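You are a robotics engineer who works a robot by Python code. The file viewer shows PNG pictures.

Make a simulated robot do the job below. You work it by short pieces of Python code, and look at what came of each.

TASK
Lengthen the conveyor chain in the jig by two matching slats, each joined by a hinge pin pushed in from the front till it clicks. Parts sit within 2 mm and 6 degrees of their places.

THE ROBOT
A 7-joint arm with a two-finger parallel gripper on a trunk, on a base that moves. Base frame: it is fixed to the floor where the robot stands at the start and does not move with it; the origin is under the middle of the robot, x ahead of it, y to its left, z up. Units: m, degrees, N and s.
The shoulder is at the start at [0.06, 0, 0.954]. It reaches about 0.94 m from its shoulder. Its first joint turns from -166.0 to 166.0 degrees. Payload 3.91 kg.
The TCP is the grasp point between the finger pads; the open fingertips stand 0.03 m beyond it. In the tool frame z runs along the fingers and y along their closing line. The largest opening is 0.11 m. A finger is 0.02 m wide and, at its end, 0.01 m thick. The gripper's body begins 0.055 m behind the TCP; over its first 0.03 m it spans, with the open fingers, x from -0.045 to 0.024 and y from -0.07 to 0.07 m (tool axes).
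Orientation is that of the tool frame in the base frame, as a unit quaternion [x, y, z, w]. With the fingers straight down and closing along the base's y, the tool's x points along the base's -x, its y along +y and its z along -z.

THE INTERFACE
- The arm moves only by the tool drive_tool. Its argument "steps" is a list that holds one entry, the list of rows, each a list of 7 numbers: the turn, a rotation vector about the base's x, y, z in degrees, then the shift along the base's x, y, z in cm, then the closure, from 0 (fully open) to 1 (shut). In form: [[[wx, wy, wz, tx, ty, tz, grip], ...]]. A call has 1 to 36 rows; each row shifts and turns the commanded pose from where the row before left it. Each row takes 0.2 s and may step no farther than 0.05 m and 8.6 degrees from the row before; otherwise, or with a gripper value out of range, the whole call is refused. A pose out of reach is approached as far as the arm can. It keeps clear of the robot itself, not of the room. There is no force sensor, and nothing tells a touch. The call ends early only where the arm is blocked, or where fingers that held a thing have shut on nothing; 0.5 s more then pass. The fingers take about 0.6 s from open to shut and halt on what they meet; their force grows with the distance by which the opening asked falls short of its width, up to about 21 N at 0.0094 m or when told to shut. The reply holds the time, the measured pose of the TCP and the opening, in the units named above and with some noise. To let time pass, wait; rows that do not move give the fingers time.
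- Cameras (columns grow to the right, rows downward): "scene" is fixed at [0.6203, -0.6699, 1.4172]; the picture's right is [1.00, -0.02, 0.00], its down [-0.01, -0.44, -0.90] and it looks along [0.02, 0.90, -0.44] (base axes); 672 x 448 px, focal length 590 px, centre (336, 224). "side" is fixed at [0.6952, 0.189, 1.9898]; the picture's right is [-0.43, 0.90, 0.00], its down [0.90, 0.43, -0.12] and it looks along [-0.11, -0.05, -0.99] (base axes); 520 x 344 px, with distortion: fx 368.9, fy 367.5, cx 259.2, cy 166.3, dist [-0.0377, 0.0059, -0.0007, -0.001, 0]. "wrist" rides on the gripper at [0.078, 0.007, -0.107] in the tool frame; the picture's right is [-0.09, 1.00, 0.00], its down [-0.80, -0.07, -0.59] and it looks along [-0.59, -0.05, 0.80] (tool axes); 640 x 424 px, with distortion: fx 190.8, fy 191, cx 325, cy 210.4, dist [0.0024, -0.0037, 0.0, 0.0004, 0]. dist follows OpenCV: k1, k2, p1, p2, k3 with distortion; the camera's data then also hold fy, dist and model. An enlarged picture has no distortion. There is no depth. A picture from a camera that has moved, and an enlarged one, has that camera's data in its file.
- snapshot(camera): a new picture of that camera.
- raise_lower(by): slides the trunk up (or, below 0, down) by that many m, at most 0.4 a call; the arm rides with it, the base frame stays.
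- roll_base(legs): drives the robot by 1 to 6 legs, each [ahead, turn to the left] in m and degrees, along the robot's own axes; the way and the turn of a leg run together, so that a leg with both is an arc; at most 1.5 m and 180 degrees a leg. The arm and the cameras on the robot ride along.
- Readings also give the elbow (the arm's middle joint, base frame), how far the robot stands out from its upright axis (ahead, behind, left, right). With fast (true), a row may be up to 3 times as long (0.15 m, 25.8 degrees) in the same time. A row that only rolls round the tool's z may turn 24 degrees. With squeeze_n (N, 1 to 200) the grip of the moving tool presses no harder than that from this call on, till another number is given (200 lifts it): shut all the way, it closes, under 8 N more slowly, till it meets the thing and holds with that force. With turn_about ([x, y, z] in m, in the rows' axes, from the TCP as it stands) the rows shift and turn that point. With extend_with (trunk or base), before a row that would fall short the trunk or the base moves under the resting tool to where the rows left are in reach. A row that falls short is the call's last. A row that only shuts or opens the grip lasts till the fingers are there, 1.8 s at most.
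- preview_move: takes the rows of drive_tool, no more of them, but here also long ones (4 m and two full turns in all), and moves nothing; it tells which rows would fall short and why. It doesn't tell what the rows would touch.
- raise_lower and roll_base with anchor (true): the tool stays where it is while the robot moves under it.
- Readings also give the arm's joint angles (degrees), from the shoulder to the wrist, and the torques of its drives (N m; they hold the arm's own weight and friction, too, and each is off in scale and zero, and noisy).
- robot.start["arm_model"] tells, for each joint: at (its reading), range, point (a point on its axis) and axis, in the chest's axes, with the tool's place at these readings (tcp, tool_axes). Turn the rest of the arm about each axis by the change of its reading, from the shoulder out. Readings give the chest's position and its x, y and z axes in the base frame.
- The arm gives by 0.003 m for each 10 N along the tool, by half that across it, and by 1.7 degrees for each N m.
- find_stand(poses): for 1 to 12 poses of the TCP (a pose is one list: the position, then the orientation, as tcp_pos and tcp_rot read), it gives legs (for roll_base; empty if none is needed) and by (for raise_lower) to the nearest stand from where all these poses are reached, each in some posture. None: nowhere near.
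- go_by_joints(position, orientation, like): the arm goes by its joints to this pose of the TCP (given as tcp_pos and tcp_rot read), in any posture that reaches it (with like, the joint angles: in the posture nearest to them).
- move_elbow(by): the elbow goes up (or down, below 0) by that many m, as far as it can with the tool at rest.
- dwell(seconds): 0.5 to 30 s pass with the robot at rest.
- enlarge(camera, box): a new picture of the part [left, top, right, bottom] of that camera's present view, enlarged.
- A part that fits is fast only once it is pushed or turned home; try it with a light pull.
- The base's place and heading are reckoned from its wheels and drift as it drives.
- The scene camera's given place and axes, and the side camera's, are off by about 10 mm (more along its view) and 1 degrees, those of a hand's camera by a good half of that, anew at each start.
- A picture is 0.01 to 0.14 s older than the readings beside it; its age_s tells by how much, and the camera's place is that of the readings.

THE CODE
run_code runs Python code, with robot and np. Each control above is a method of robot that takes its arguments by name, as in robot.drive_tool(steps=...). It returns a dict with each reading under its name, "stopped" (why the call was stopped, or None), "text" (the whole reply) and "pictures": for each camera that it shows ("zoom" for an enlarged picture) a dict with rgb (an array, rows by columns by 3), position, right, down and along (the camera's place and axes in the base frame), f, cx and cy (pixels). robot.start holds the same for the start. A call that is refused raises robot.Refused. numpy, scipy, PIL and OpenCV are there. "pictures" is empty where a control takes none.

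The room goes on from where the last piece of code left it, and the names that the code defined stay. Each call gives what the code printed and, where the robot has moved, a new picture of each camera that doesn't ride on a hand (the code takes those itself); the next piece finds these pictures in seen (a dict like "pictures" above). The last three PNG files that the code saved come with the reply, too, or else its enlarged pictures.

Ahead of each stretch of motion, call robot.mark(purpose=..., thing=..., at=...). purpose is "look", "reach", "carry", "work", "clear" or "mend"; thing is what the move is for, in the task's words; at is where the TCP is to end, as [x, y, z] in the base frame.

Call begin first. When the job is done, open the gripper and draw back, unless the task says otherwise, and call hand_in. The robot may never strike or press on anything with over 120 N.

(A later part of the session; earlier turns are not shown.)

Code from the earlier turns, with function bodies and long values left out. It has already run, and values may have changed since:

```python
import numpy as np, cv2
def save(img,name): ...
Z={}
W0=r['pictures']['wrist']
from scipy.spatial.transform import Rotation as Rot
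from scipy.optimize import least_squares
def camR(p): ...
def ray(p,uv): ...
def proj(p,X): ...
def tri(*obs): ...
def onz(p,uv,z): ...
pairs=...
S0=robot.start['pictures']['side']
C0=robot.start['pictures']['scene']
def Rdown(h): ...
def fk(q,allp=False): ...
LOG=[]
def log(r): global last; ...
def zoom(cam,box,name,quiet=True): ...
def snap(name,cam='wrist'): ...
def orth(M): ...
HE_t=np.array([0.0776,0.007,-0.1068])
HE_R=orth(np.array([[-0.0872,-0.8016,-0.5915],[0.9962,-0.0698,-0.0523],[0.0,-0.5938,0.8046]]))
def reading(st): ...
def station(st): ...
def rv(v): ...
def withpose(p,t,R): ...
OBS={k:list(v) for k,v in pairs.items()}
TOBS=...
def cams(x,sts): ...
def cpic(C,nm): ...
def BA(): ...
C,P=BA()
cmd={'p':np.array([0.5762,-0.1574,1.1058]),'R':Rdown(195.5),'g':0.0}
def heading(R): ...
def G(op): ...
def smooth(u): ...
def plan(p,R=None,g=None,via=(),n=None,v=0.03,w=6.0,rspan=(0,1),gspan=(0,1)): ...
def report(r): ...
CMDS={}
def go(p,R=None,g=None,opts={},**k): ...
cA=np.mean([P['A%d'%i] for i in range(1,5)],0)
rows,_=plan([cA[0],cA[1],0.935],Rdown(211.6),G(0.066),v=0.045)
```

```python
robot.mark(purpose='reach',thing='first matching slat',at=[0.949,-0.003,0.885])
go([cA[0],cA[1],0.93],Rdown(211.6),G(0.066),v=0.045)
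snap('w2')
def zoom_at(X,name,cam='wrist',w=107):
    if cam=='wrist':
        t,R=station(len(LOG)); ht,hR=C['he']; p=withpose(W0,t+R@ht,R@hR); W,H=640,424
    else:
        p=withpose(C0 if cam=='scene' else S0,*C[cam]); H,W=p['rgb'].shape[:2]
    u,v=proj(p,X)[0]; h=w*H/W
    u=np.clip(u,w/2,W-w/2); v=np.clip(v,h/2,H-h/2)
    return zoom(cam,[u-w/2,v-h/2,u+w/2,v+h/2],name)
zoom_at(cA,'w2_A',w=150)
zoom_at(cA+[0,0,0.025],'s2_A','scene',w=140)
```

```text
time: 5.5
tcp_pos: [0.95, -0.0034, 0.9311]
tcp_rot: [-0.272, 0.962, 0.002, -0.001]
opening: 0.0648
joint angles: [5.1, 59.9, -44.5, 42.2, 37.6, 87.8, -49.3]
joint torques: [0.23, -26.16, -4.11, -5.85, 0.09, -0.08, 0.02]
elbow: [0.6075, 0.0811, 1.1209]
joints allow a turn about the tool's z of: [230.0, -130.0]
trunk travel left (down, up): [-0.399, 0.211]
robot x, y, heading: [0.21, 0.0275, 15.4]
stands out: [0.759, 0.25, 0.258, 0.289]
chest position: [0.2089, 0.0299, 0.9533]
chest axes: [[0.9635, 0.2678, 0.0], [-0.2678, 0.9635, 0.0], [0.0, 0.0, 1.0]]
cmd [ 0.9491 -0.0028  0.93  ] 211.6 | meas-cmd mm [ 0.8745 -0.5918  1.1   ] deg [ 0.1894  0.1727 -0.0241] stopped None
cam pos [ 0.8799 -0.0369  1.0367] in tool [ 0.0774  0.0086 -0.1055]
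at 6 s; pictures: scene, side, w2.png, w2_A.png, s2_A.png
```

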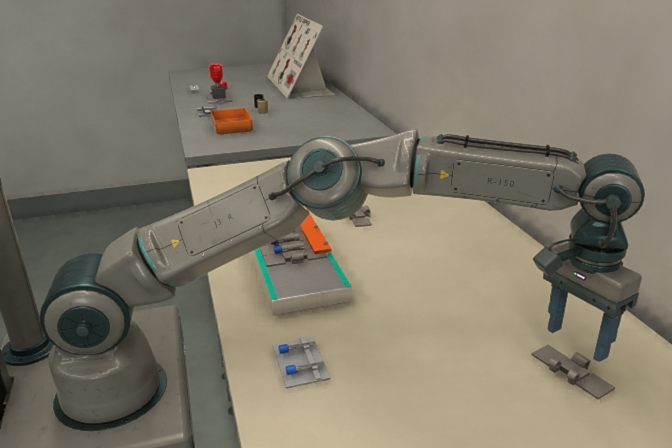

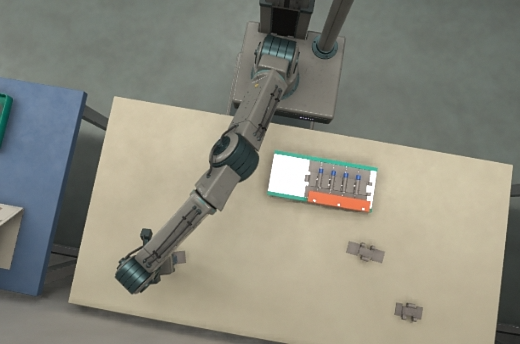

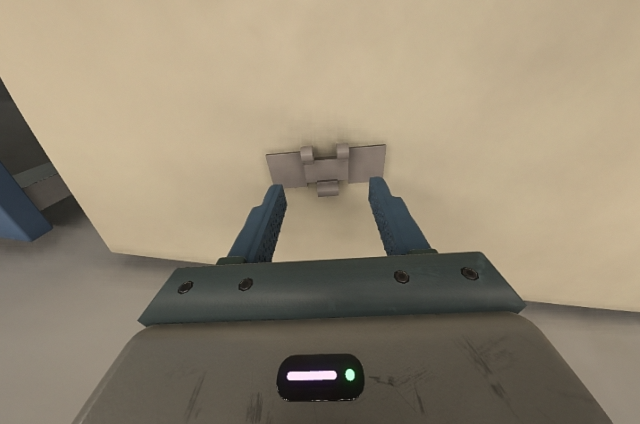

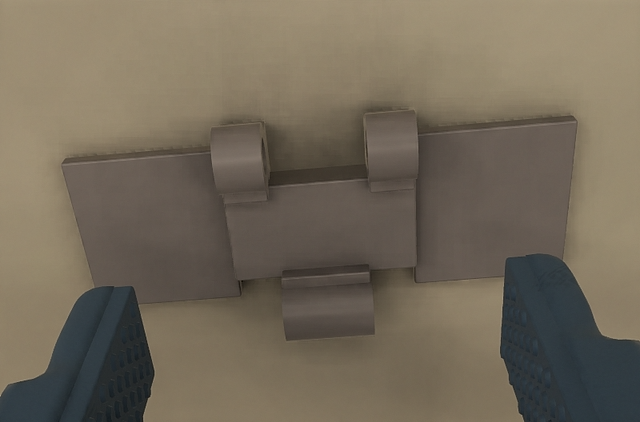

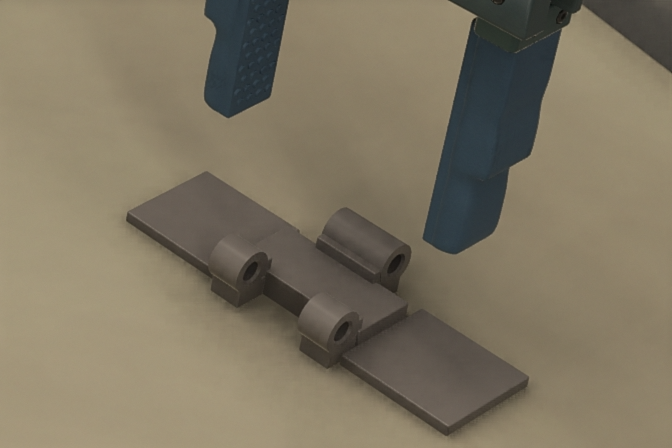

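```python
OBS['A1'].append(('w2_A',(62.5,165))); OBS['A4'].append(('w2_A',(577,121)))
OBS['A5']=[('w2_A',(240,296)),('s_A',(442,228)),('t_A',(204,234))]
OBS['A6']=[('w2_A',(415,282.5)),('s_A',(291,130)),('t_A',(312,223))]
OBS['A7']=[('w2_A',(233.5,281)),('s_A',(426,223)),('t_A',(201,219))]
OBS['A8']=[('w2_A',(416,266.5)),('t_A',(305,207))]
del OBS['tc']
h=0.0648/2
TOBS+=[('w2_A',(134,287),(0.01,-h,0.03),3),('w2_A',(155,374),(-0.01,-h,0.03),3),('w2_A',(505,257),(0.01,h,0.03),3),('w2_A',(500,352),(-0.01,h,0.03),3),('s2_A',(228,118),(0.01,h,0.03),2),('s2_A',(272,96),(-0.01,h,0.03),2)]
C,P=BA()
for k,v in P.items(): print(k,v)
print(C['tool',2])
zoom_at(cA+[0,0,0.005],'s2_Az','scene',w=60)
zoom_at(cA+[0,0,0.008],'w2_Az',w=90)
```

```text
T f_L1 [-0.7719 -3.9533]
T f_L1 [2.4099 4.2974]
T f_R1 [ 0.6605 -2.2698]
T f_R1 [-2.4701  3.1565]
T f_S1 [-1.0356  0.8624]
T f_S1 [ 0.133  -1.0243]
T f_T1 [-3.5735 -2.4431]
T w2_A [ 1.7157 -3.1707]
T w2_A [2.9545 1.9958]
T w2_A [-1.658  -0.7285]
T w2_A [-2.2811  0.4675]
T s2_A [ 0.017  -0.3038]
T s2_A [ 0.2136 -0.605 ]
[[-0.0102  0.0052  0.0007 -0.0015  0.0141  0.004 ]
 [-0.0032 -0.0045  0.0092  0.0047 -0.0034  0.0008]
 [-0.0011 -0.0018  0.0082 -0.0007  0.0013 -0.0042]
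 [ 0.     -0.      0.      0.     -0.     -0.    ]
 [ 0.0001  0.0001 -0.0001 -0.      0.0002 -0.0001]
 [-0.0001 -0.0001  0.0001 -0.0001 -0.0001  0.0002]]
bolt1 [0.5989 0.3266 0.8924]
bolt2 [0.5791 0.3981 0.8923]
bolt3 [0.5592 0.4702 0.8916]
green_near_out [0.5097 0.1539 0.8794]
green_far_out [0.4233 0.4629 0.8793]
green2_near_out [0.6425 0.1914 0.8796]
A1 [ 0.9661 -0.0588  0.8515]
A2 [ 0.9975 -0.0401  0.8518]
A3 [0.9377 0.0574 0.8516]
A4 [0.9061 0.0381 0.8513]
B1 [0.662  0.4809 0.8506]
B2 [0.6986 0.4875 0.8498]
B3 [0.6814 0.6006 0.8499]
B4 [0.6448 0.5946 0.8502]
C1 [0.7705 0.6881 0.8501]
C2 [0.8058 0.6985 0.8494]
h1 [ 0.5426 -0.0241  0.8512]
h2 [0.5158 0.072  0.8511]
h3 [0.5781 0.0895 0.8512]
h4 [ 0.6048 -0.0063  0.8509]
e1 [0.4914 0.2636 0.8814]
e2 [0.5254 0.273  0.8814]
e3 [0.5674 0.2851 0.8808]
e4 [0.6015 0.2952 0.8805]
tc2 [0.219  0.8632 0.8472]
A5 [ 0.9785 -0.0099  0.8519]
A6 [0.9559 0.027  0.852 ]
A7 [ 0.9727 -0.0134  0.8566]
A8 [0.95   0.0229 0.8573]
(array([ 0.9497, -0.0026,  0.9306]), array([[-0.8513, -0.5247, -0.0018],
       [-0.5247,  0.8513,  0.0039],
       [-0.0005,  0.0043, -1.    ]]))
at 6 s; pictures: s2_Az.png, w2_Az.png
```

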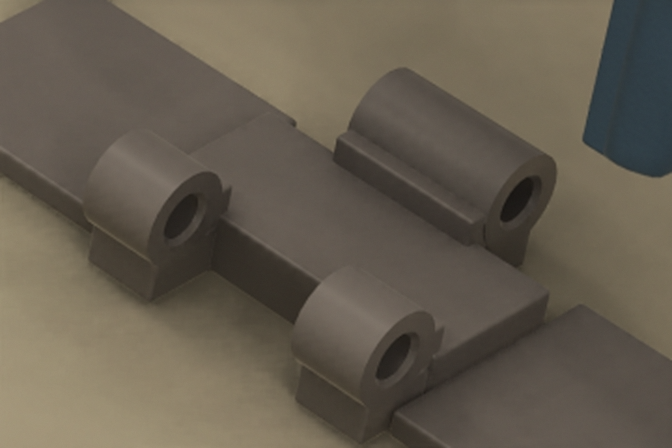

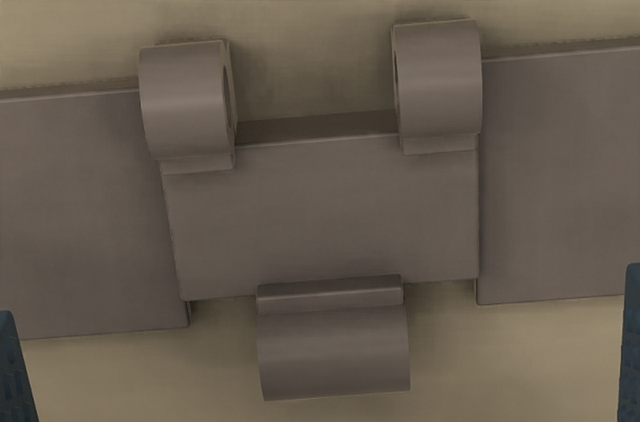

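```python
from scipy.ndimage import map_coordinates, gaussian_filter
# slat frame (mm): u toward the twin knuckles, v lateral, w up from the underside
D=dict(W=57.15,U=18.5,T=3.3,V=21.5,UB=11.7,HB=8.6,PU=19.05,HA=11.5,RK=7.0,VI=11.0,VM=10.3,RB=4.0,VO=21.5)
def slat_prims(d):
    pr=[]
    for s in (-1,1):
        a,b=sorted((s*d['V'],s*d['W'])); pr.append(('box',(-d['U'],a,0),(d['U'],b,d['T'])))
        a,b=sorted((s*d['VI'],s*d['VO'])); pr.append(('cyl',d['PU'],d['HA'],d['RK'],a,b,d['RB']))
        pr.append(('occ',(d['UB'],a,0),(d['PU']+3.8,b,8))); pr.append(('occ',(d['PU']-9,a,8),(d['PU']-5,b,d['HA'])))
    pr.append(('box',(-d['UB'],-d['V'],0),(d['UB'],d['V'],d['HB'])))
    pr.append(('cyl',-d['PU'],d['HA'],d['RK'],-d['VM'],d['VM'],d['RB']))
    pr.append(('occ',(-d['PU']-3.8,-d['VM'],0),(-d['UB'],d['VM'],8))); pr.append(('occ',(-d['PU']+5,-d['VM'],8),(-d['PU']+9,d['VM'],d['HA'])))
    return pr
def samples(pr,c,N=10,NC=36):
    X=[];Tn=[];s=(np.arange(N)+.5)/N*.9+.05
    for q in pr:
        if q[0]=='box':
            lo,hi=np.array(q[1],float),np.array(q[2],float)
            for a in range(3):
                b,cc=[k for k in range(3) if k!=a]
                ss=s if a<2 else np.array([.35,.65])
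                for i in (lo,hi):
                    for j in (lo,hi):
                        p=np.zeros((len(ss),3)); p[:,a]=lo[a]+ss*(hi[a]-lo[a]); p[:,b]=i[b]; p[:,cc]=j[cc]; X.append(p); Tn.append(np.tile(np.eye(3)[a],(len(ss),1)))
        elif q[0]=='line':
            a,b=np.array(q[1],float),np.array(q[2],float); ss=(np.arange(q[3])+.5)/q[3]; X.append(a+ss[:,None]*(b-a)); Tn.append(np.tile((b-a)/np.linalg.norm(b-a),(len(ss),1)))
        elif q[0]=='cyl':
            _,u,w,r,a,b,rb=q; th=np.arange(NC)*2*np.pi/NC
            for v in (a,b):
                for rr in ([r,rb] if rb and rb>0 else ([r] if rb==0 else [])):
                    X.append(np.c_[u+rr*np.cos(th),np.full(NC,v),w+rr*np.sin(th)]); Tn.append(np.c_[-np.sin(th),0*th,np.cos(th)])
            dd=np.hypot(c[0]-u,c[2]-w); a0=np.arctan2(c[2]-w,c[0]-u); da=np.arccos(min(1,r/dd))
            for t in (a0+da,a0-da):
                X.append(np.c_[np.full(N,u+r*np.cos(t)),a+s*(b-a),np.full(N,w+r*np.sin(t))]); Tn.append(np.tile([0,1.,0],(N,1)))
    return np.vstack(X),np.vstack(Tn)
def hidden(pr,X,c,m=0.12):
    d=c-X; d/=np.linalg.norm(d,axis=1)[:,None]; d[np.abs(d)<1e-9]=1e-9; H=np.zeros(len(X),bool)
    for q in pr:
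        if q[0] in('box','occ'):
            lo,hi=np.array(q[1])+m,np.array(q[2])-m; t1=(lo-X)/d;t2=(hi-X)/d
            a=np.minimum(t1,t2).max(1); b=np.maximum(t1,t2).min(1); H|=(b>np.maximum(a,0))
        elif q[0] in('cyl','ocyl'):
            _,u,w,r,a,b,rb=q; r-=m; ox=X[:,0]-u;oz=X[:,2]-w; A=d[:,0]**2+d[:,2]**2;B=ox*d[:,0]+oz*d[:,2];Cc=ox*ox+oz*oz-r*r; di=B*B-A*Cc; ok=di>0; sq=np.sqrt(np.maximum(di,0))
            t1=(a+m-X[:,1])/d[:,1];t2=(b-m-X[:,1])/d[:,1]
            lo=np.maximum((-B-sq)/A,np.minimum(t1,t2));hi=np.minimum((-B+sq)/A,np.maximum(t1,t2)); H|=ok&(hi>np.maximum(lo,0))
    return H
def finger_prims(op):
    h=op*500; pr=[]
    for s in(-1,1):
        a,b=sorted((s*(h-1),s*(h+11.5))); pr.append(('occ',(-11.5,a,0),(11.5,b,31)))
        a,b=sorted((s*(h-1),s*(h+18))); pr.append(('occ',(-12,a,-60),(12,b,9)))
    pr.append(('occ',(-45,-72,-90),(26,72,-53))); return pr
def toW(pose,X): return pose[0]+(np.asarray(X,float)/1000)@pose[1].T
def toL(pose,X): return 1000*(np.asarray(X,float)-pose[0])@pose[1]
def edge_match(p,uv,nrm,rng,thr=1.2):
    if '_im' not in p: p['_im']=gaussian_filter(p['rgb'].astype(float),(0.7,0.7,0))
    im=p['_im']; s=np.arange(-rng-1,rng+1.01,0.25); tg=np.c_[-nrm[:,1],nrm[:,0]]; prof=0
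    for o in(-1.5,0,1.5):
        q=uv[:,None,:]+s[None,:,None]*nrm[:,None,:]+o*tg[:,None,:]-0.5
        prof=prof+np.stack([map_coordinates(im[...,k],[q[...,1],q[...,0]],order=1,mode='nearest') for k in range(3)],-1)/3
    g=np.linalg.norm(prof[:,4:]-prof[:,:-4],axis=-1)/np.sqrt(3); ss=s[2:-2]
    pk=np.zeros_like(g); pk[:,1:-1]=np.where((g[:,1:-1]>=g[:,2:])&(g[:,1:-1]>=g[:,:-2]),g[:,1:-1],0)
    i=np.argmax(pk*np.exp(-.5*(ss/(0.8*rng))**2),1); gm=pk[np.arange(len(g)),i]
    H,W=im.shape[:2]; ok=(gm>thr)&(uv[:,0]>3)&(uv[:,0]<W-3)&(uv[:,1]>3)&(uv[:,1]<H-3)
    return uv+ss[i][:,None]*nrm,ok,gm
def visible(p,objs,k):
    pose,pr=objs[k]; X,Tn=samples(pr,toL(pose,p['position'])); Xw=toW(pose,X); H=np.zeros(len(X),bool)
    for po,pp in objs: H|=hidden(pp,toL(po,Xw),toL(po,p['position']))
    uv=proj(p,Xw); t=proj(p,toW(pose,X+0.1*Tn))-uv; t/=np.linalg.norm(t,axis=1)[:,None]+1e-12
    return uv,np.c_[-t[:,1],t[:,0]],~H
def drawable(pr): return any(q[0] in('box','cyl','line') for q in pr)
def overlay(p,objs,name,sc=2,gain=1.3):
    im=cv2.resize(np.clip(p['rgb']*gain,0,255).astype(np.uint8),None,fx=sc,fy=sc,interpolation=cv2.INTER_CUBIC)
    for k in range(len(objs)):
        if not drawable(objs[k][1]): continue
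        uv,n,v=visible(p,objs,k)
        for a in uv[v]:
            if np.abs(a).max()<3000: cv2.circle(im,(int(a[0]*sc),int(a[1]*sc)),1,[(255,0,0),(255,255,0),(0,255,255),(255,0,255)][k%4],-1)
    save(im,name+'.png')
def efit(scene,x0,sig,rngs=(8,5,3,2),verbose=True):
    # scene(x) -> list of (picture name, posed picture, objs)
    x=np.array(x0,float); x0=x.copy(); sig=np.array(sig,float)
    for rng in rngs:
        M=[]
        for i,(nm,p,objs) in enumerate(scene(x)):
            for k in range(len(objs)):
                if not drawable(objs[k][1]): continue
                uv,n,v=visible(p,objs,k); q,ok,g=edge_match(Z[nm],uv,n,rng); ok&=v
                M.append((i,k,np.where(ok)[0],q[ok],n[ok],np.minimum(1,g[ok]/4)))
        def res(x):
            S=scene(x); out=[]
            for i,k,idx,q,n,w in M:
                _,p,objs=S[i]; pose,pr=objs[k]; X,_=samples(pr,toL(pose,p['position']))
                e=((proj(p,toW(pose,X[idx]))-q)*n).sum(1); out.append(w*np.sign(e)*np.sqrt(np.log1p(e*e)))
            return np.concatenate(out+[(x-x0)/sig])
        sol=least_squares(res,x,x_scale=sig,max_nfev=25); x=sol.x
    sd=np.sqrt(np.diag(np.linalg.inv(sol.jac.T@sol.jac)))
    if verbose: print('n',len(sol.fun),'rms',np.sqrt(np.mean(sol.fun**2)).round(3))
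    return x,sd
def Rz(a): return rv([0,0,np.radians(a)])
def dpose(pose,d): return (pose[0]+pose[1]@np.array(d[:3])/1000,pose[1]@rv(np.radians(d[3:6])))
def fingers(C,st): return (C['tool',st],finger_prims(reading(st)['opening']))
cA=np.mean([P['A%d'%i] for i in range(1,5)],0); cB=np.mean([P['B%d'%i] for i in range(1,5)],0)
poseA=(cA-[0,0,.0033],Rz(211.6)); poseB=(cB-[0,0,.0033],Rz(188.8))
keys=[k for k in D if k!='W']
imsA=['w2_A','w2_Az','s_A','s2_Az','t_A']; imsB=['s_B','t_B']
CP={nm:cpic(C,nm) for nm in imsA+imsB}
def shifted(p,d):
    q=dict(p); q['cx']=p['cx']+d[0]; q['cy']=p['cy']+d[1]; return q
def scene(x):
    d=dict(D); d.update(zip(keys,x[12:12+len(keys)])); d['W']=x[12+len(keys)]; pr=slat_prims(d); o=13+len(keys); out=[]
    for i,nm in enumerate(imsA+imsB):
        objs=[(dpose(poseA,x[:6]) if nm in imsA else dpose(poseB,x[6:12]),pr)]
        if Z[nm]['st']==2: objs.append(fingers(C,2))
        out.append((nm,shifted(CP[nm],x[o+2*i:o+2*i+2]),objs))
    return out
x,sd=efit(scene,[0]*12+[D[k] for k in keys]+[57.15]+[0]*14,[1,1,1,.2,.2,1]*2+[1]*(len(keys)+1)+[.7]*14)
print(x[:12],x[-14:]); print({k:round(v,2) for k,v in zip(keys+['W'],x[12:])})
S=scene(x)
for i in (1,3,5): overlay(S[i][1],S[i][2],'ov%d'%i)
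```

```text
n 2855 rms 0.504
[-0.1958 -0.065  -0.3642  0.0933  0.0441  0.0632 -0.0998  0.1227  0.1694  0.0074 -0.0557 -0.1425] [ 0.0253 -0.8606  0.0947 -1.5097  0.1761 -0.769   0.4252 -1.5495 -0.8527 -0.6334 -0.0606  0.2777  0.0811  0.1184]
{'U': np.float64(18.48), 'T': np.float64(3.56), 'V': np.float64(21.45), 'UB': np.float64(11.29), 'HB': np.float64(8.53), 'PU': np.float64(19.11), 'HA': np.float64(11.78), 'RK': np.float64(7.01), 'VI': np.float64(10.9), 'VM': np.float64(10.56), 'RB': np.float64(4.02), 'VO': np.float64(21.09), 'W': np.float64(57.21)}
at 6 s; pictures: ov1.png, ov3.png, ov5.png
```

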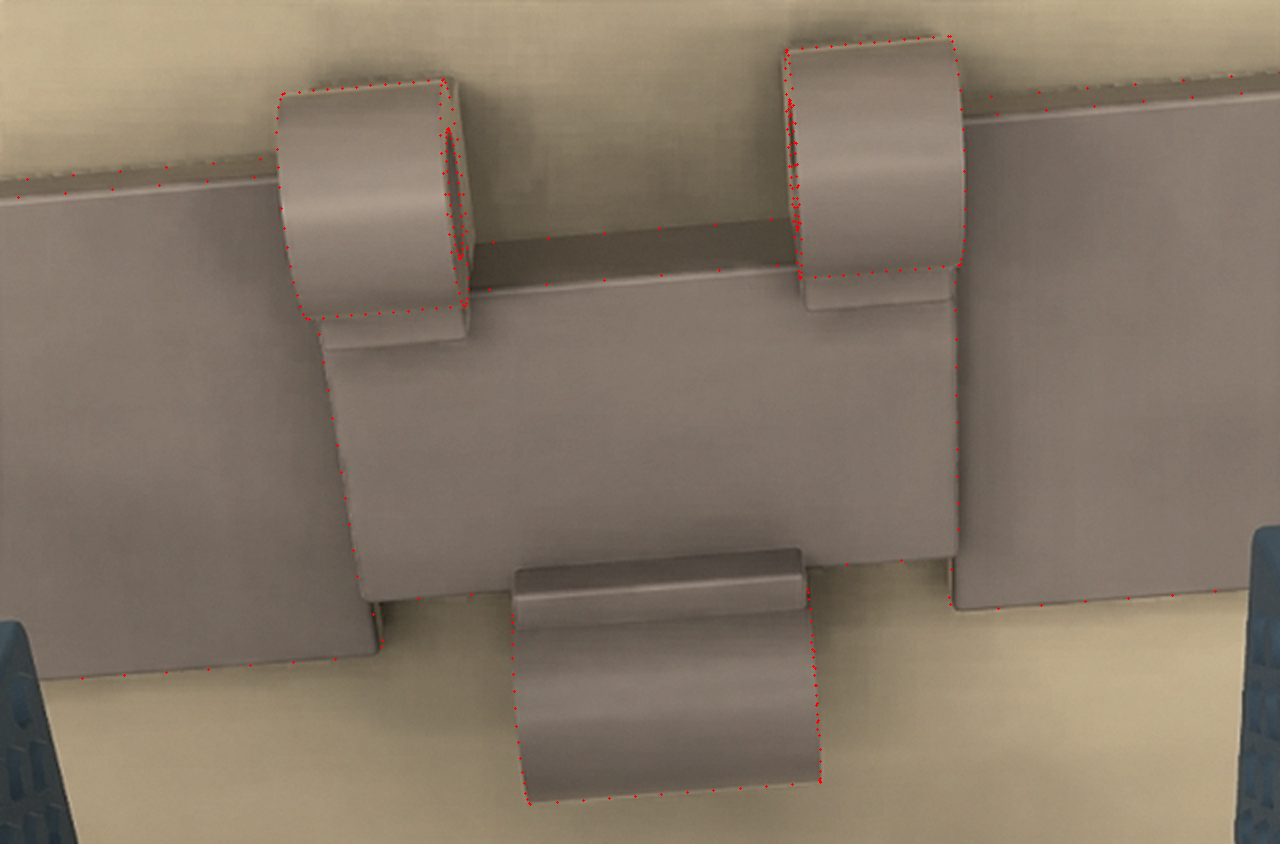

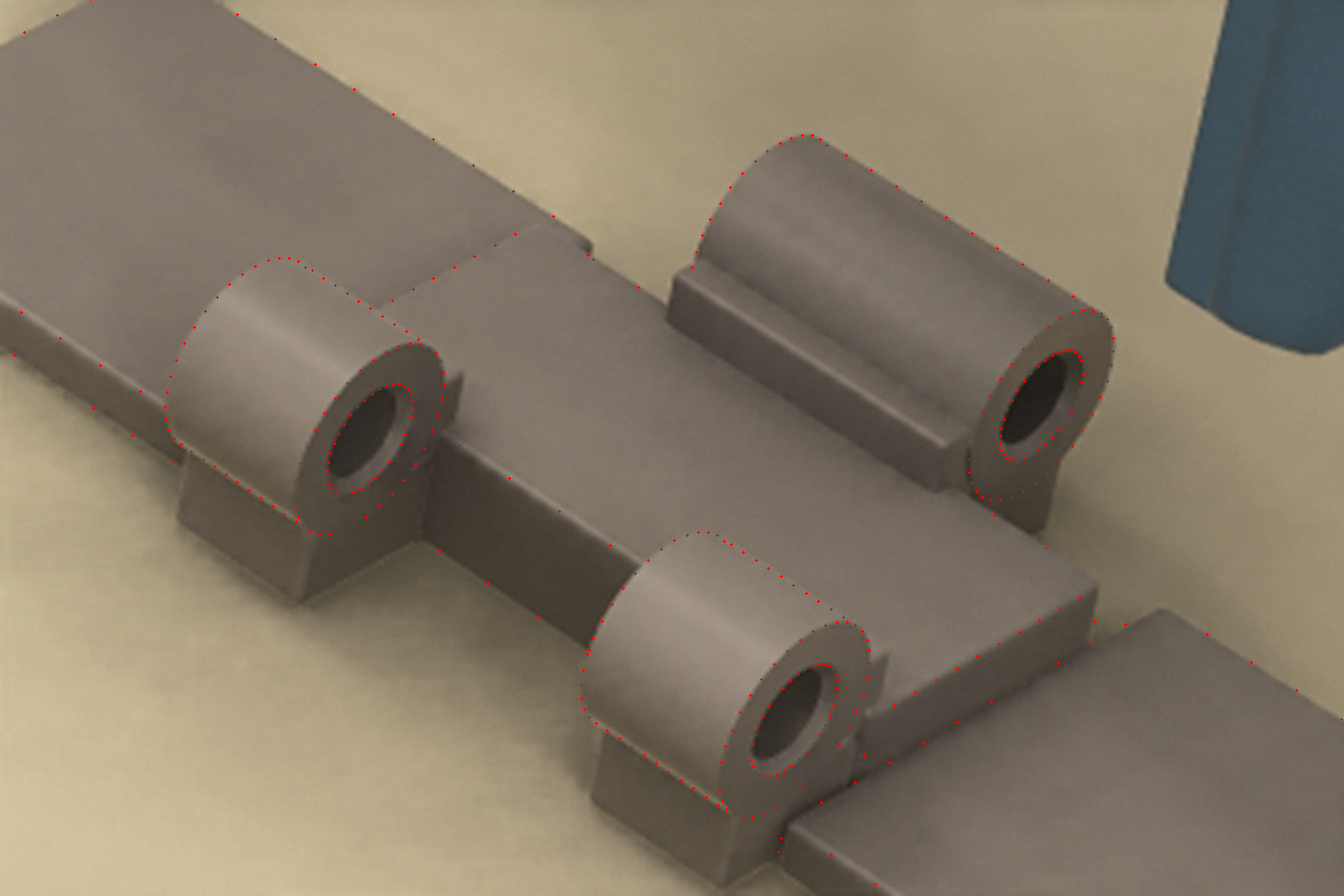

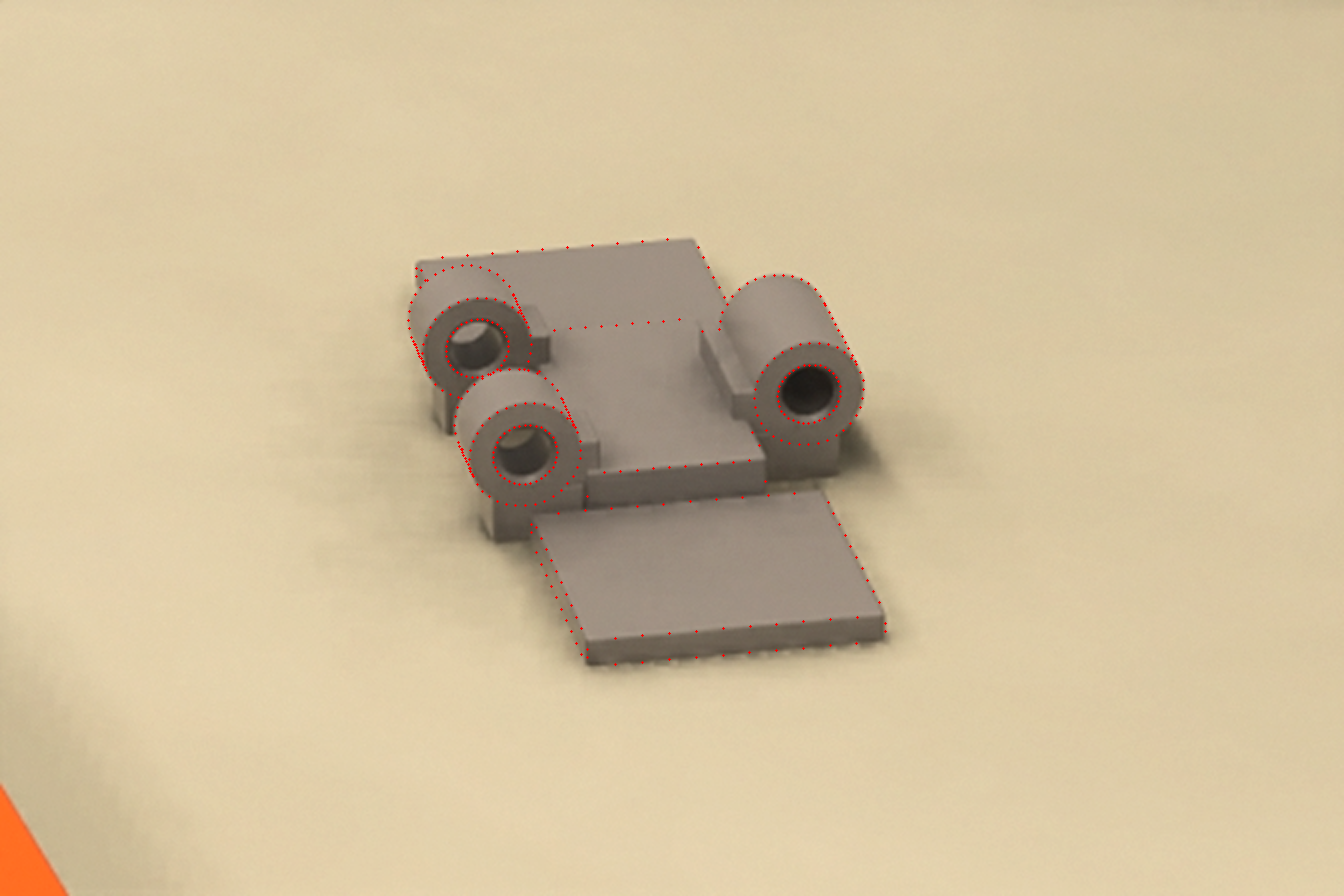

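```python
D.update(W=57.15,U=18.5,T=3.5,V=21.42,UB=11.3,HB=8.5,PU=19.05,HA=11.75,RK=7.0,VI=10.9,VM=10.52,RB=4.0,VO=21.1)
SL=slat_prims(D)
poseA=dpose(poseA,x[:6]); poseB=dpose(poseB,x[6:12])
tool=C['tool',2]
print('slat in tool',toL(tool,poseA[0]),heading(poseA[1]),heading(tool[1]))
tgt=toW(poseA,[5,0,3.5+1.0+30]); dp=tgt-tool[0]; print(tgt,dp)
go(cmd['p']+dp,Rdown(211.6+heading(poseA[1])-heading(tool[1])),G(0.054),n=6)
zoom_at(cA+[0,0,0.005],'s3_Az','scene',w=70)
zoom_at(cA,'w3_A',w=200)
```

```text
slat in tool [-2.8946  0.0327 82.7535] 211.6632417714047 211.64753426464137
[ 0.9477 -0.0033  0.8824] [-0.002  -0.0007 -0.0483]
time: 7.1
tcp_pos: [0.947, -0.0018, 0.8836]
tcp_rot: [-0.273, 0.962, 0.001, -0.001]
opening: 0.0543
joint angles: [3.3, 60.9, -43.4, 48.8, 37.4, 81.0, -51.1]
joint torques: [1.07, -23.47, -3.94, -4.73, -0.18, 0.03, 0.01]
elbow: [0.6077, 0.0941, 1.1146]
joints allow a turn about the tool's z of: [230.0, -130.0]
trunk travel left (down, up): [-0.399, 0.211]
robot x, y, heading: [0.21, 0.0275, 15.4]
stands out: [0.758, 0.25, 0.258, 0.288]
chest position: [0.2088, 0.03, 0.9535]
chest axes: [[0.9634, 0.2679, 0.0001], [-0.2679, 0.9634, -0.0002], [-0.0002, 0.0001, 1.0]]
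cmd [ 0.9471 -0.0035  0.8817] 211.62 | meas-cmd mm [-0.1131  1.7299  1.8551] deg [0.079  0.1415 0.0705] stopped None
at 7 s; pictures: scene, side, s3_Az.png, w3_A.png
```

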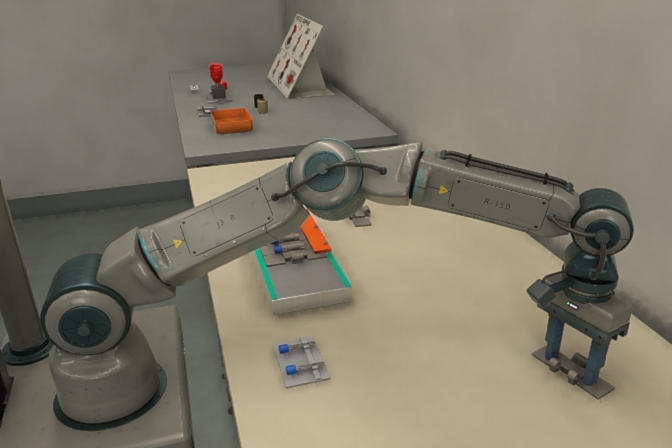

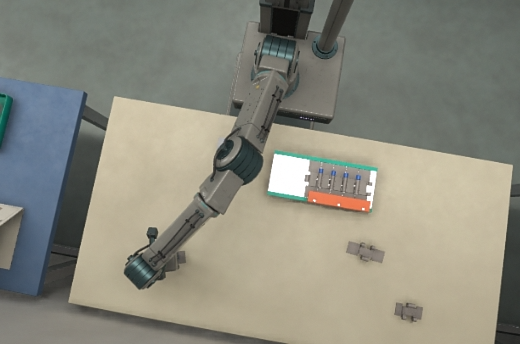

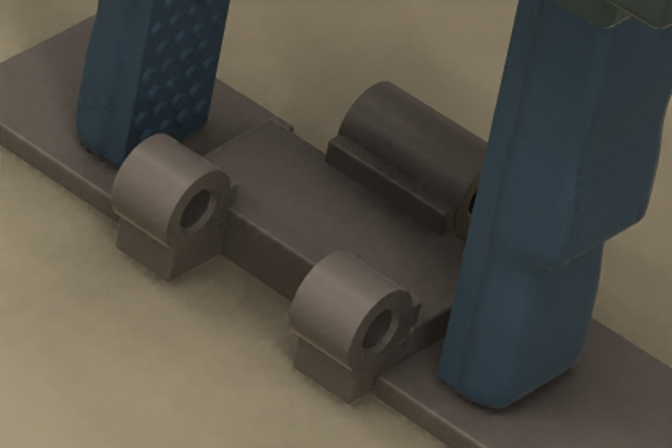

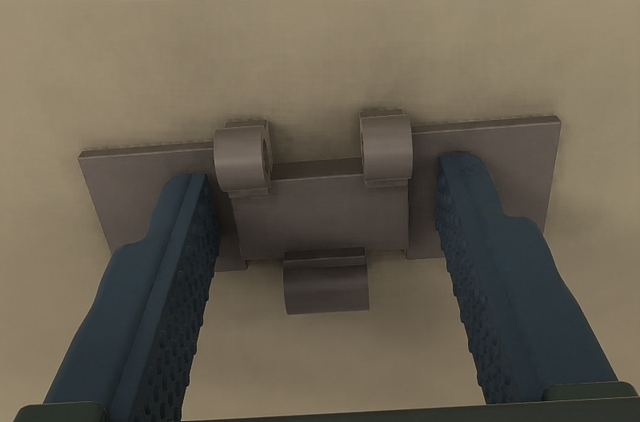

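```python
I0=(np.zeros(3),np.eye(3))
def inv(p): return (-p[1].T@p[0],p[1].T)
def mul(a,b): return (a[0]+a[1]@b[0],a[1]@b[1])
def tpic(nm): return withpose(Z[nm],*C['he'])   # camera in the tool frame
FL=np.diag([1.,-1,-1])
def show(pose,nm=''): print(nm,'in tool mm',1000*pose[0],'rot',np.degrees(Rot.from_matrix(FL@pose[1]).as_rotvec()))
def fit_tool(ims,objs,op,sig=None,rngs=(10,6,3,2),ov=None):
    n=len(objs)
    def scene(x):
        o=[(dpose(objs[i][0],x[6*i:6*i+6]),objs[i][1]) for i in range(n)]+[(I0,finger_prims(op))]
        return [(nm,tpic(nm),o) for nm in ims]
    x,sd=efit(scene,np.zeros(6*n),sig if sig is not None else [2,2,2,1,1,1]*n,rngs)
    S=scene(x)
    if ov is not None:
        for i in ov: overlay(S[i][1],S[i][2],'ov_'+ims[i])
    for i in range(n): show(S[0][2][i][0]); print('   sd',sd[6*i:6*i+6])
    return [o[0] for o in S[0][2][:n]]
a2=fit_tool(['w2_A','w2_Az'],[(mul(inv(C['tool',2]),poseA),SL)],0.0648)[0]
a3=fit_tool(['w3_A'],[(mul(inv(station(3)),poseA),SL)],0.0543,ov=[0])[0]
print(station(3)[0],mul(poseA,inv(a3))[0],mul(poseA,inv(a2))[0])
h=27.15
print(proj(cpic(C,'s3_Az'),toW(mul(poseA,inv(a3)),[[10,h,30],[-10,h,30],[10,-h,30]])))
def fkw(r):
    p,R=fk(np.array(r['joint angles'])); Rc=Rz(15.52); return np.array([0.2088,0.0299,0.9534])+Rc@p,Rc@R
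for r in LOG: print(fkw(r)[0],r['tcp_pos'])
```

```text
n 750 rms 0.55
 in tool mm [-2.7606  0.1006 82.9173] rot [0.168  0.1464 0.0571]
   sd [0.0398 0.0196 0.078  0.0712 0.093  0.0275]
n 385 rms 0.547
 in tool mm [-3.6913 -1.1874 36.2195] rot [-0.1649  0.1293 -0.0307]
   sd [0.0677 0.0295 0.1026 0.1    0.1707 0.05  ]
[ 0.9477 -0.0017  0.8831] [ 0.9482 -0.0015  0.8841] [ 0.9498 -0.0023  0.9308]
[[120.3303 165.751 ]
 [207.1498 119.2842]
 [425.2509 366.8137]]
[ 0.5763 -0.1557  1.1055] [0.5759, -0.1576, 1.1057]
[ 0.9487 -0.002   0.9307] [0.95, -0.0034, 0.9311]
[ 0.9476 -0.0008  0.8839] [0.947, -0.0018, 0.8836]
at 7 s; pictures: ov_w3_A.png
```

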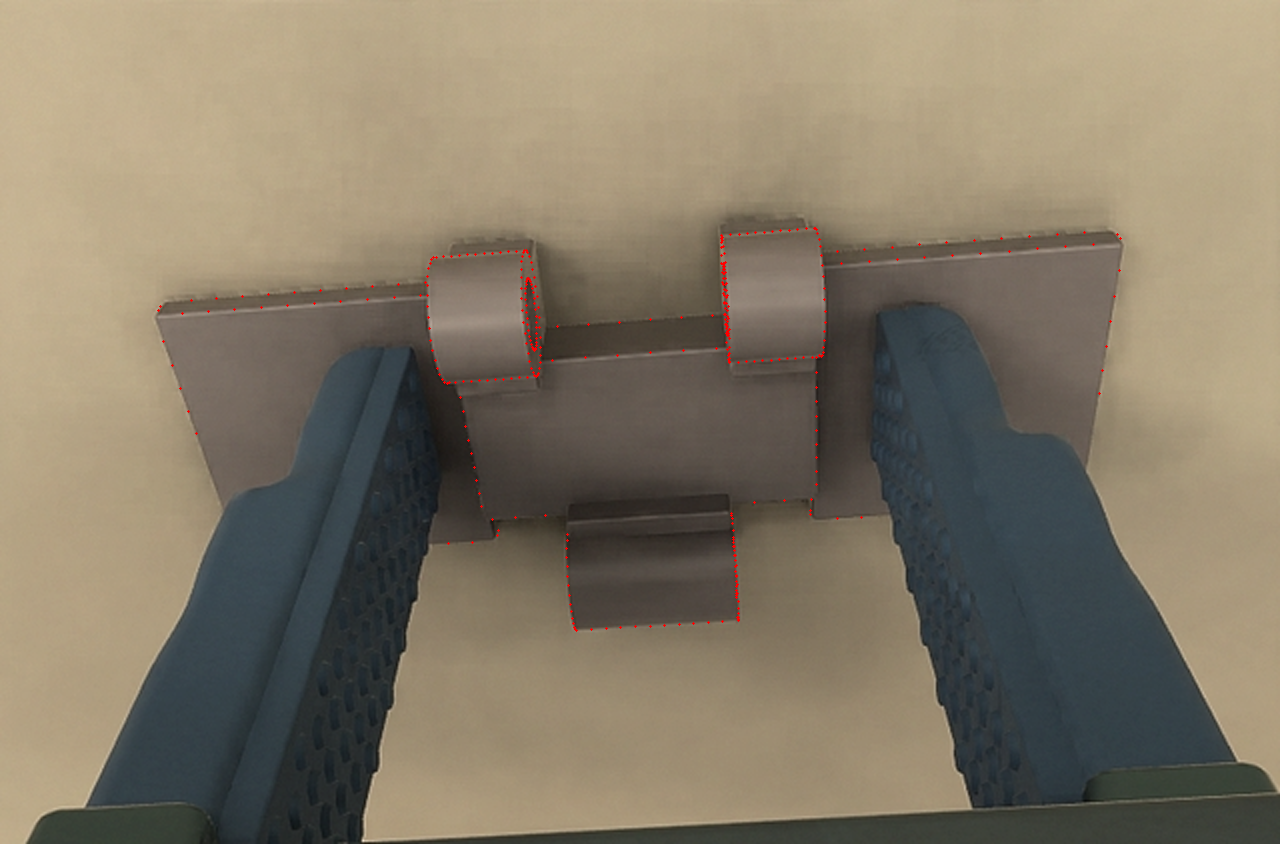

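```python
Rt=cmd['R'].as_matrix()
def run(rows,new,**opts):
    r=log(robot.drive_tool(steps=[rows],**opts)); cmd.update(new); CMDS[len(LOG)]=dict(cmd); report(r); print('fk-cmd',1000*(fkw(r)[0]-cmd['p'])); return r
rows,new=plan(cmd['p']+Rt@np.array([0.001,-0.001,0.0018]),n=2)
rows+=[[0,0,0,0,0,0,1.0]]; new['g']=1.0
run(rows,new)
zoom_at(cA+[0,0,0.005],'s4_Az','scene',w=70)
zoom_at(cA,'w4_A',w=200)
a4=fit_tool(['w4_A'],[((np.array([-.0045,0,.0345]),FL),SL)],last['opening'],ov=[0])[0]
```

```text
time: 8.3
tcp_pos: [0.9467, -0.0051, 0.8835]
tcp_rot: [-0.273, 0.962, 0.001, 0.002]
opening: 0.0418
joint angles: [3.6, 60.9, -43.2, 48.8, 37.5, 80.9, -51.3]
joint torques: [1.56, -20.0, -3.97, -3.82, -0.51, -0.04, 0.03]
elbow: [0.6112, 0.091, 1.1156]
joints allow a turn about the tool's z of: [230.0, -130.0]
trunk travel left (down, up): [-0.399, 0.211]
robot x, y, heading: [0.21, 0.0275, 15.4]
stands out: [0.757, 0.25, 0.258, 0.29]
chest position: [0.2085, 0.0301, 0.9534]
chest axes: [[0.9634, 0.268, 0.0005], [-0.268, 0.9634, -0.0003], [-0.0005, 0.0002, 1.0]]
cmd [ 0.9468 -0.0049  0.8799] 211.62 | meas-cmd mm [-0.0857 -0.1943  3.5551] deg [ 0.1727 -0.1893  0.0705] stopped None
fk-cmd [1.0814 2.1058 3.3522]
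n 349 rms 0.52
 in tool mm [-3.8841 -0.1064 36.2988] rot [-0.0235 -0.2593 -0.1071]
   sd [0.0695 0.0272 0.099  0.0872 0.1906 0.0482]
at 8 s; pictures: scene, side, s4_Az.png, w4_A.png, ov_w4_A.png
```

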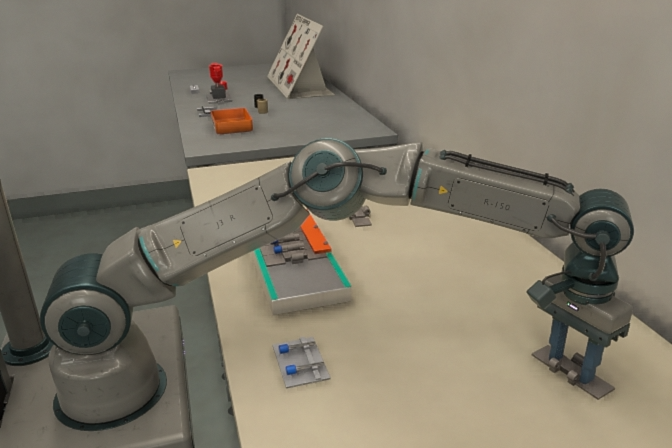

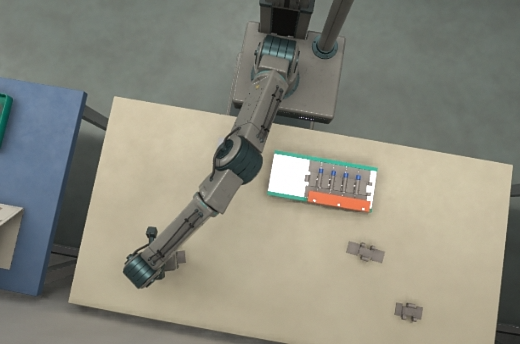

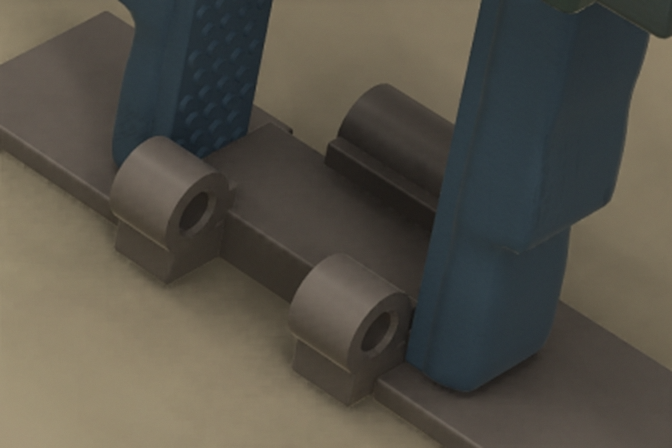

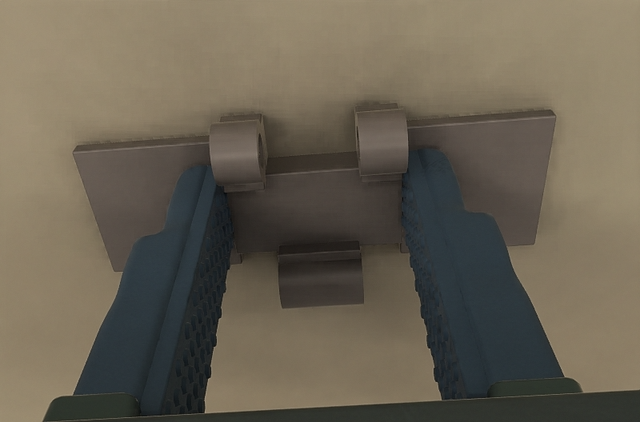

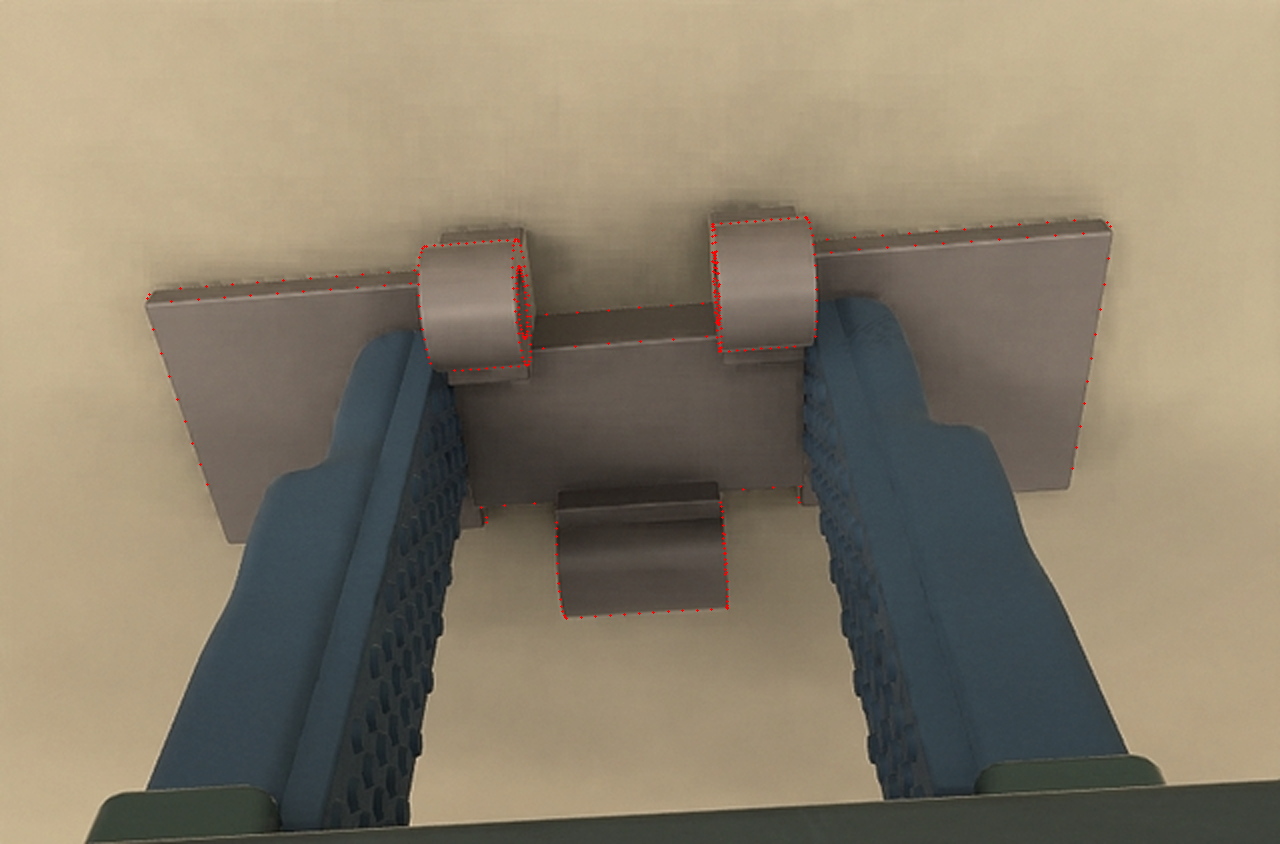

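```python
OBS['A1'].append(('w3_A',(79,158))); OBS['A4'].append(('w3_A',(561,122)))
OBS['A5'].append(('w3_A',(246,270))); OBS['A6'].append(('w3_A',(407,259)))
h=0.0543/2
TOBS+=[('w3_A',(206,174),(0.01,-h,0.03),2),('w3_A',(439,155),(0.01,h,0.03),2),('s3_Az',(207,123),(-0.01,h,0.03),2),('s3_Az',(439,377),(0.01,-h,0.03),3)]
TOBS0=list(TOBS)
def BA(show=True):
    S=sorted({Z[o[0]]['st'] for v in OBS.values() for o in v}|{Z[o[0]]['st'] for o in TOBS}); sts={s:station(s) for s in S}
    names=list(OBS); n0=18+6*len(S)
    x0=np.concatenate([np.zeros(n0)]+[P[k] if k in P else tri(*OBS[k])[0] for k in names]+[[0,0]])
    sig=np.array(([.012]*3+[.017]*3)*2+[.005]*3+[.01]*3+([.0006]*3+[.0015]*3)*len(S))
    def res(x,show=False):
        C=cams(x,sts); out=[x[:n0]/sig,x[-2:]/.002]; cp={}; Q={k:x[n0+3*i:n0+3*i+3] for i,k in enumerate(names)}
        for k in names:
            for nm,uv in OBS[k]:
                if nm not in cp: cp[nm]=cpic(C,nm)
                e=proj(cp[nm],Q[k])[0]-uv; out.append(e/1.2)
                if show and np.abs(e).max()>2.5: print(k,nm,e)
        for nm,uv,X,s in TOBS:
            X=np.array(X)+[np.sign(X[0])*x[-2],np.sign(X[1])*x[-1],0]
            t,R=C['tool',Z[nm]['st']]; e=proj(cpic(C,nm),t+R@X)[0]-uv; out.append(e/s*1.5)
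            if show: print('T',nm,e)
        out.append([(np.linalg.norm(Q[a]-Q[b])-.1143)/.0004 for a,b in [('A1','A4'),('A2','A3'),('B1','B4'),('B2','B3'),('e1','e4')]])
        zs=np.array([Q[k][2] for k in ['A1','A2','A3','A4','B1','B2','B3','B4','C1','C2']]); out.append((zs-zs.mean())/.0005)
        return np.concatenate(out)
    sol=least_squares(res,x0,x_scale=0.001,loss='soft_l1',f_scale=2); res(sol.x,show)
    print(sol.x[:n0].reshape(-1,6),sol.x[-2:])
    return cams(sol.x,sts),{k:sol.x[n0+3*i:n0+3*i+3] for i,k in enumerate(names)}
C,P=BA()
for k,v in P.items(): print(k,v)
a4=fit_tool(['w4_A'],[((np.array([-.0025,0,.0338]),FL),SL)],last['opening'])[0]
```

```text
T f_L1 [-0.7415  0.6138]
T f_L1 [0.5327 2.0434]
T f_R1 [0.021  1.3871]
T f_R1 [-1.6527 -0.1904]
T f_S1 [0.6335 0.9674]
T f_S1 [ 0.2606 -0.776 ]
T f_T1 [-1.8468 -0.7419]
T w2_A [-0.5654 -0.9521]
T w2_A [0.2559 0.9857]
T w2_A [0.1748 0.9116]
T w2_A [-0.255  -1.1199]
T s2_A [-0.2895  0.1179]
T s2_A [-0.9272  0.2351]
T w3_A [-0.2836 -0.6134]
T w3_A [-0.1796  0.7434]
T s3_Az [-0.8072 -0.1756]
T s3_Az [-2.095  1.043]
[[-0.0105  0.0049  0.0001  0.0003  0.0155  0.0036]
 [-0.0031 -0.0037  0.0092  0.0037 -0.0027  0.0002]
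 [ 0.0002 -0.0014  0.0062  0.0003  0.0011 -0.0027]
 [-0.      0.      0.     -0.      0.     -0.    ]
 [-0.      0.     -0.      0.0001 -0.0002 -0.0001]
 [-0.0003 -0.     -0.0003  0.0001  0.0004 -0.0002]
 [ 0.0004  0.      0.0003 -0.0002 -0.0001  0.0005]] [-0.0002  0.0009]
bolt1 [0.5983 0.3261 0.8942]
bolt2 [0.5787 0.3975 0.8942]
bolt3 [0.5588 0.4694 0.8937]
green_near_out [0.509  0.1538 0.881 ]
green_far_out [0.4231 0.4621 0.8817]
green2_near_out [0.6418 0.1911 0.8811]
A1 [ 0.9648 -0.0593  0.8525]
A2 [ 0.9962 -0.0404  0.8525]
A3 [0.9365 0.0571 0.8525]
A4 [0.905  0.0379 0.8523]
B1 [0.6614 0.4802 0.8526]
B2 [0.6978 0.4862 0.8522]
B3 [0.6808 0.5992 0.8524]
B4 [0.6443 0.5933 0.8526]
C1 [0.7698 0.6864 0.8526]
C2 [0.805  0.6964 0.8522]
h1 [ 0.5418 -0.0242  0.8525]
h2 [0.5151 0.0719 0.8526]
h3 [0.5774 0.0894 0.8527]
h4 [ 0.604  -0.0065  0.8522]
e1 [0.4909 0.2633 0.8831]
e2 [0.5249 0.2726 0.8831]
e3 [0.5669 0.2846 0.8825]
e4 [0.6009 0.2946 0.8823]
tc2 [0.2198 0.8606 0.8511]
A5 [ 0.9773 -0.0104  0.853 ]
A6 [0.9548 0.0267 0.8528]
A7 [ 0.9715 -0.0138  0.8575]
A8 [0.9488 0.0225 0.8585]
n 352 rms 0.52
 in tool mm [-2.6381  0.043  34.2625] rot [ 0.0392 -0.2366 -0.1946]
   sd [0.0689 0.0268 0.0974 0.0854 0.1893 0.0476]
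at 8 s; pictures: none, as the robot has not moved
```

```python
RJ=Rz(105.7)
poseE=((P['e1']+P['e2']+P['e3']+P['e4'])/4+RJ@np.array([.0185,0,-.0035]),RJ)
def tool_for(objpose,inhand): return mul(objpose,inv(inhand))
goal=tool_for(dpose(poseE,[-38.1,0,0,0,0,0]),a4)
hov=tool_for(dpose(poseE,[-38.1-20,0,10,0,0,0]),a4)
print(goal[0],hov[0],heading(hov[1]))
p0=cmd['p']
rows,new=plan(hov[0],Rdown(heading(hov[1])),via=[p0+[0,0,0.03],p0+[-0.03,0.02,0.085],hov[0]+[0.04,-0.035,0.055],hov[0]+[0,0,0.025]],n=26,rspan=(0.08,0.9))
print(np.abs(np.array(rows)).max(0)); t=robot.preview_move(steps=[rows])['text']; print(t)
if t.startswith('every'):
    robot.mark(purpose='carry',thing='first matching slat',at=[float(v) for v in goal[0]])
    run(rows,new)
    snap('w5')
    zoom_at(toW(poseE,[-25,0,5]),'w5_J',w=220)
    zoom_at(toW(poseE,[-35,0,10]),'s5_J','scene',w=100)
```

```text
[0.5503 0.2626 0.9135] [0.5558 0.2433 0.9235] 105.8944953109398
[0.     0.     7.4235 2.6594 1.604  1.5774 1.    ]
every row is in reach
time: 13.8
tcp_pos: [0.5539, 0.2438, 0.9245]
tcp_rot: [0.6, 0.8, 0.001, 0.0]
opening: 0.0418
joint angles: [-92.5, 42.9, -98.2, 127.5, 46.5, 68.4, 59.5]
joint torques: [1.03, -9.96, -6.3, -5.08, 0.17, -0.09, 0.03]
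elbow: [0.2199, 0.3042, 1.2371]
joints allow a turn about the tool's z of: [140.0, -270.0]
trunk travel left (down, up): [-0.399, 0.211]
robot x, y, heading: [0.21, 0.0275, 15.4]
stands out: [0.447, 0.25, 0.34, 0.258]
chest position: [0.2089, 0.0301, 0.9528]
chest axes: [[0.9635, 0.2678, 0.0], [-0.2678, 0.9635, -0.0003], [-0.0001, 0.0003, 1.0]]
cmd [0.5558 0.2433 0.9235] 105.89 | meas-cmd mm [-1.8583  0.4588  0.9832] deg [ 0.0915 -0.069   0.3657] stopped None
fk-cmd [-1.2036  0.2123  2.1024]
cam pos [0.5401 0.3189 1.0313] in tool [ 0.0761  0.008  -0.1067]
at 14 s; pictures: scene, side, w5.png, w5_J.png, s5_J.png
```

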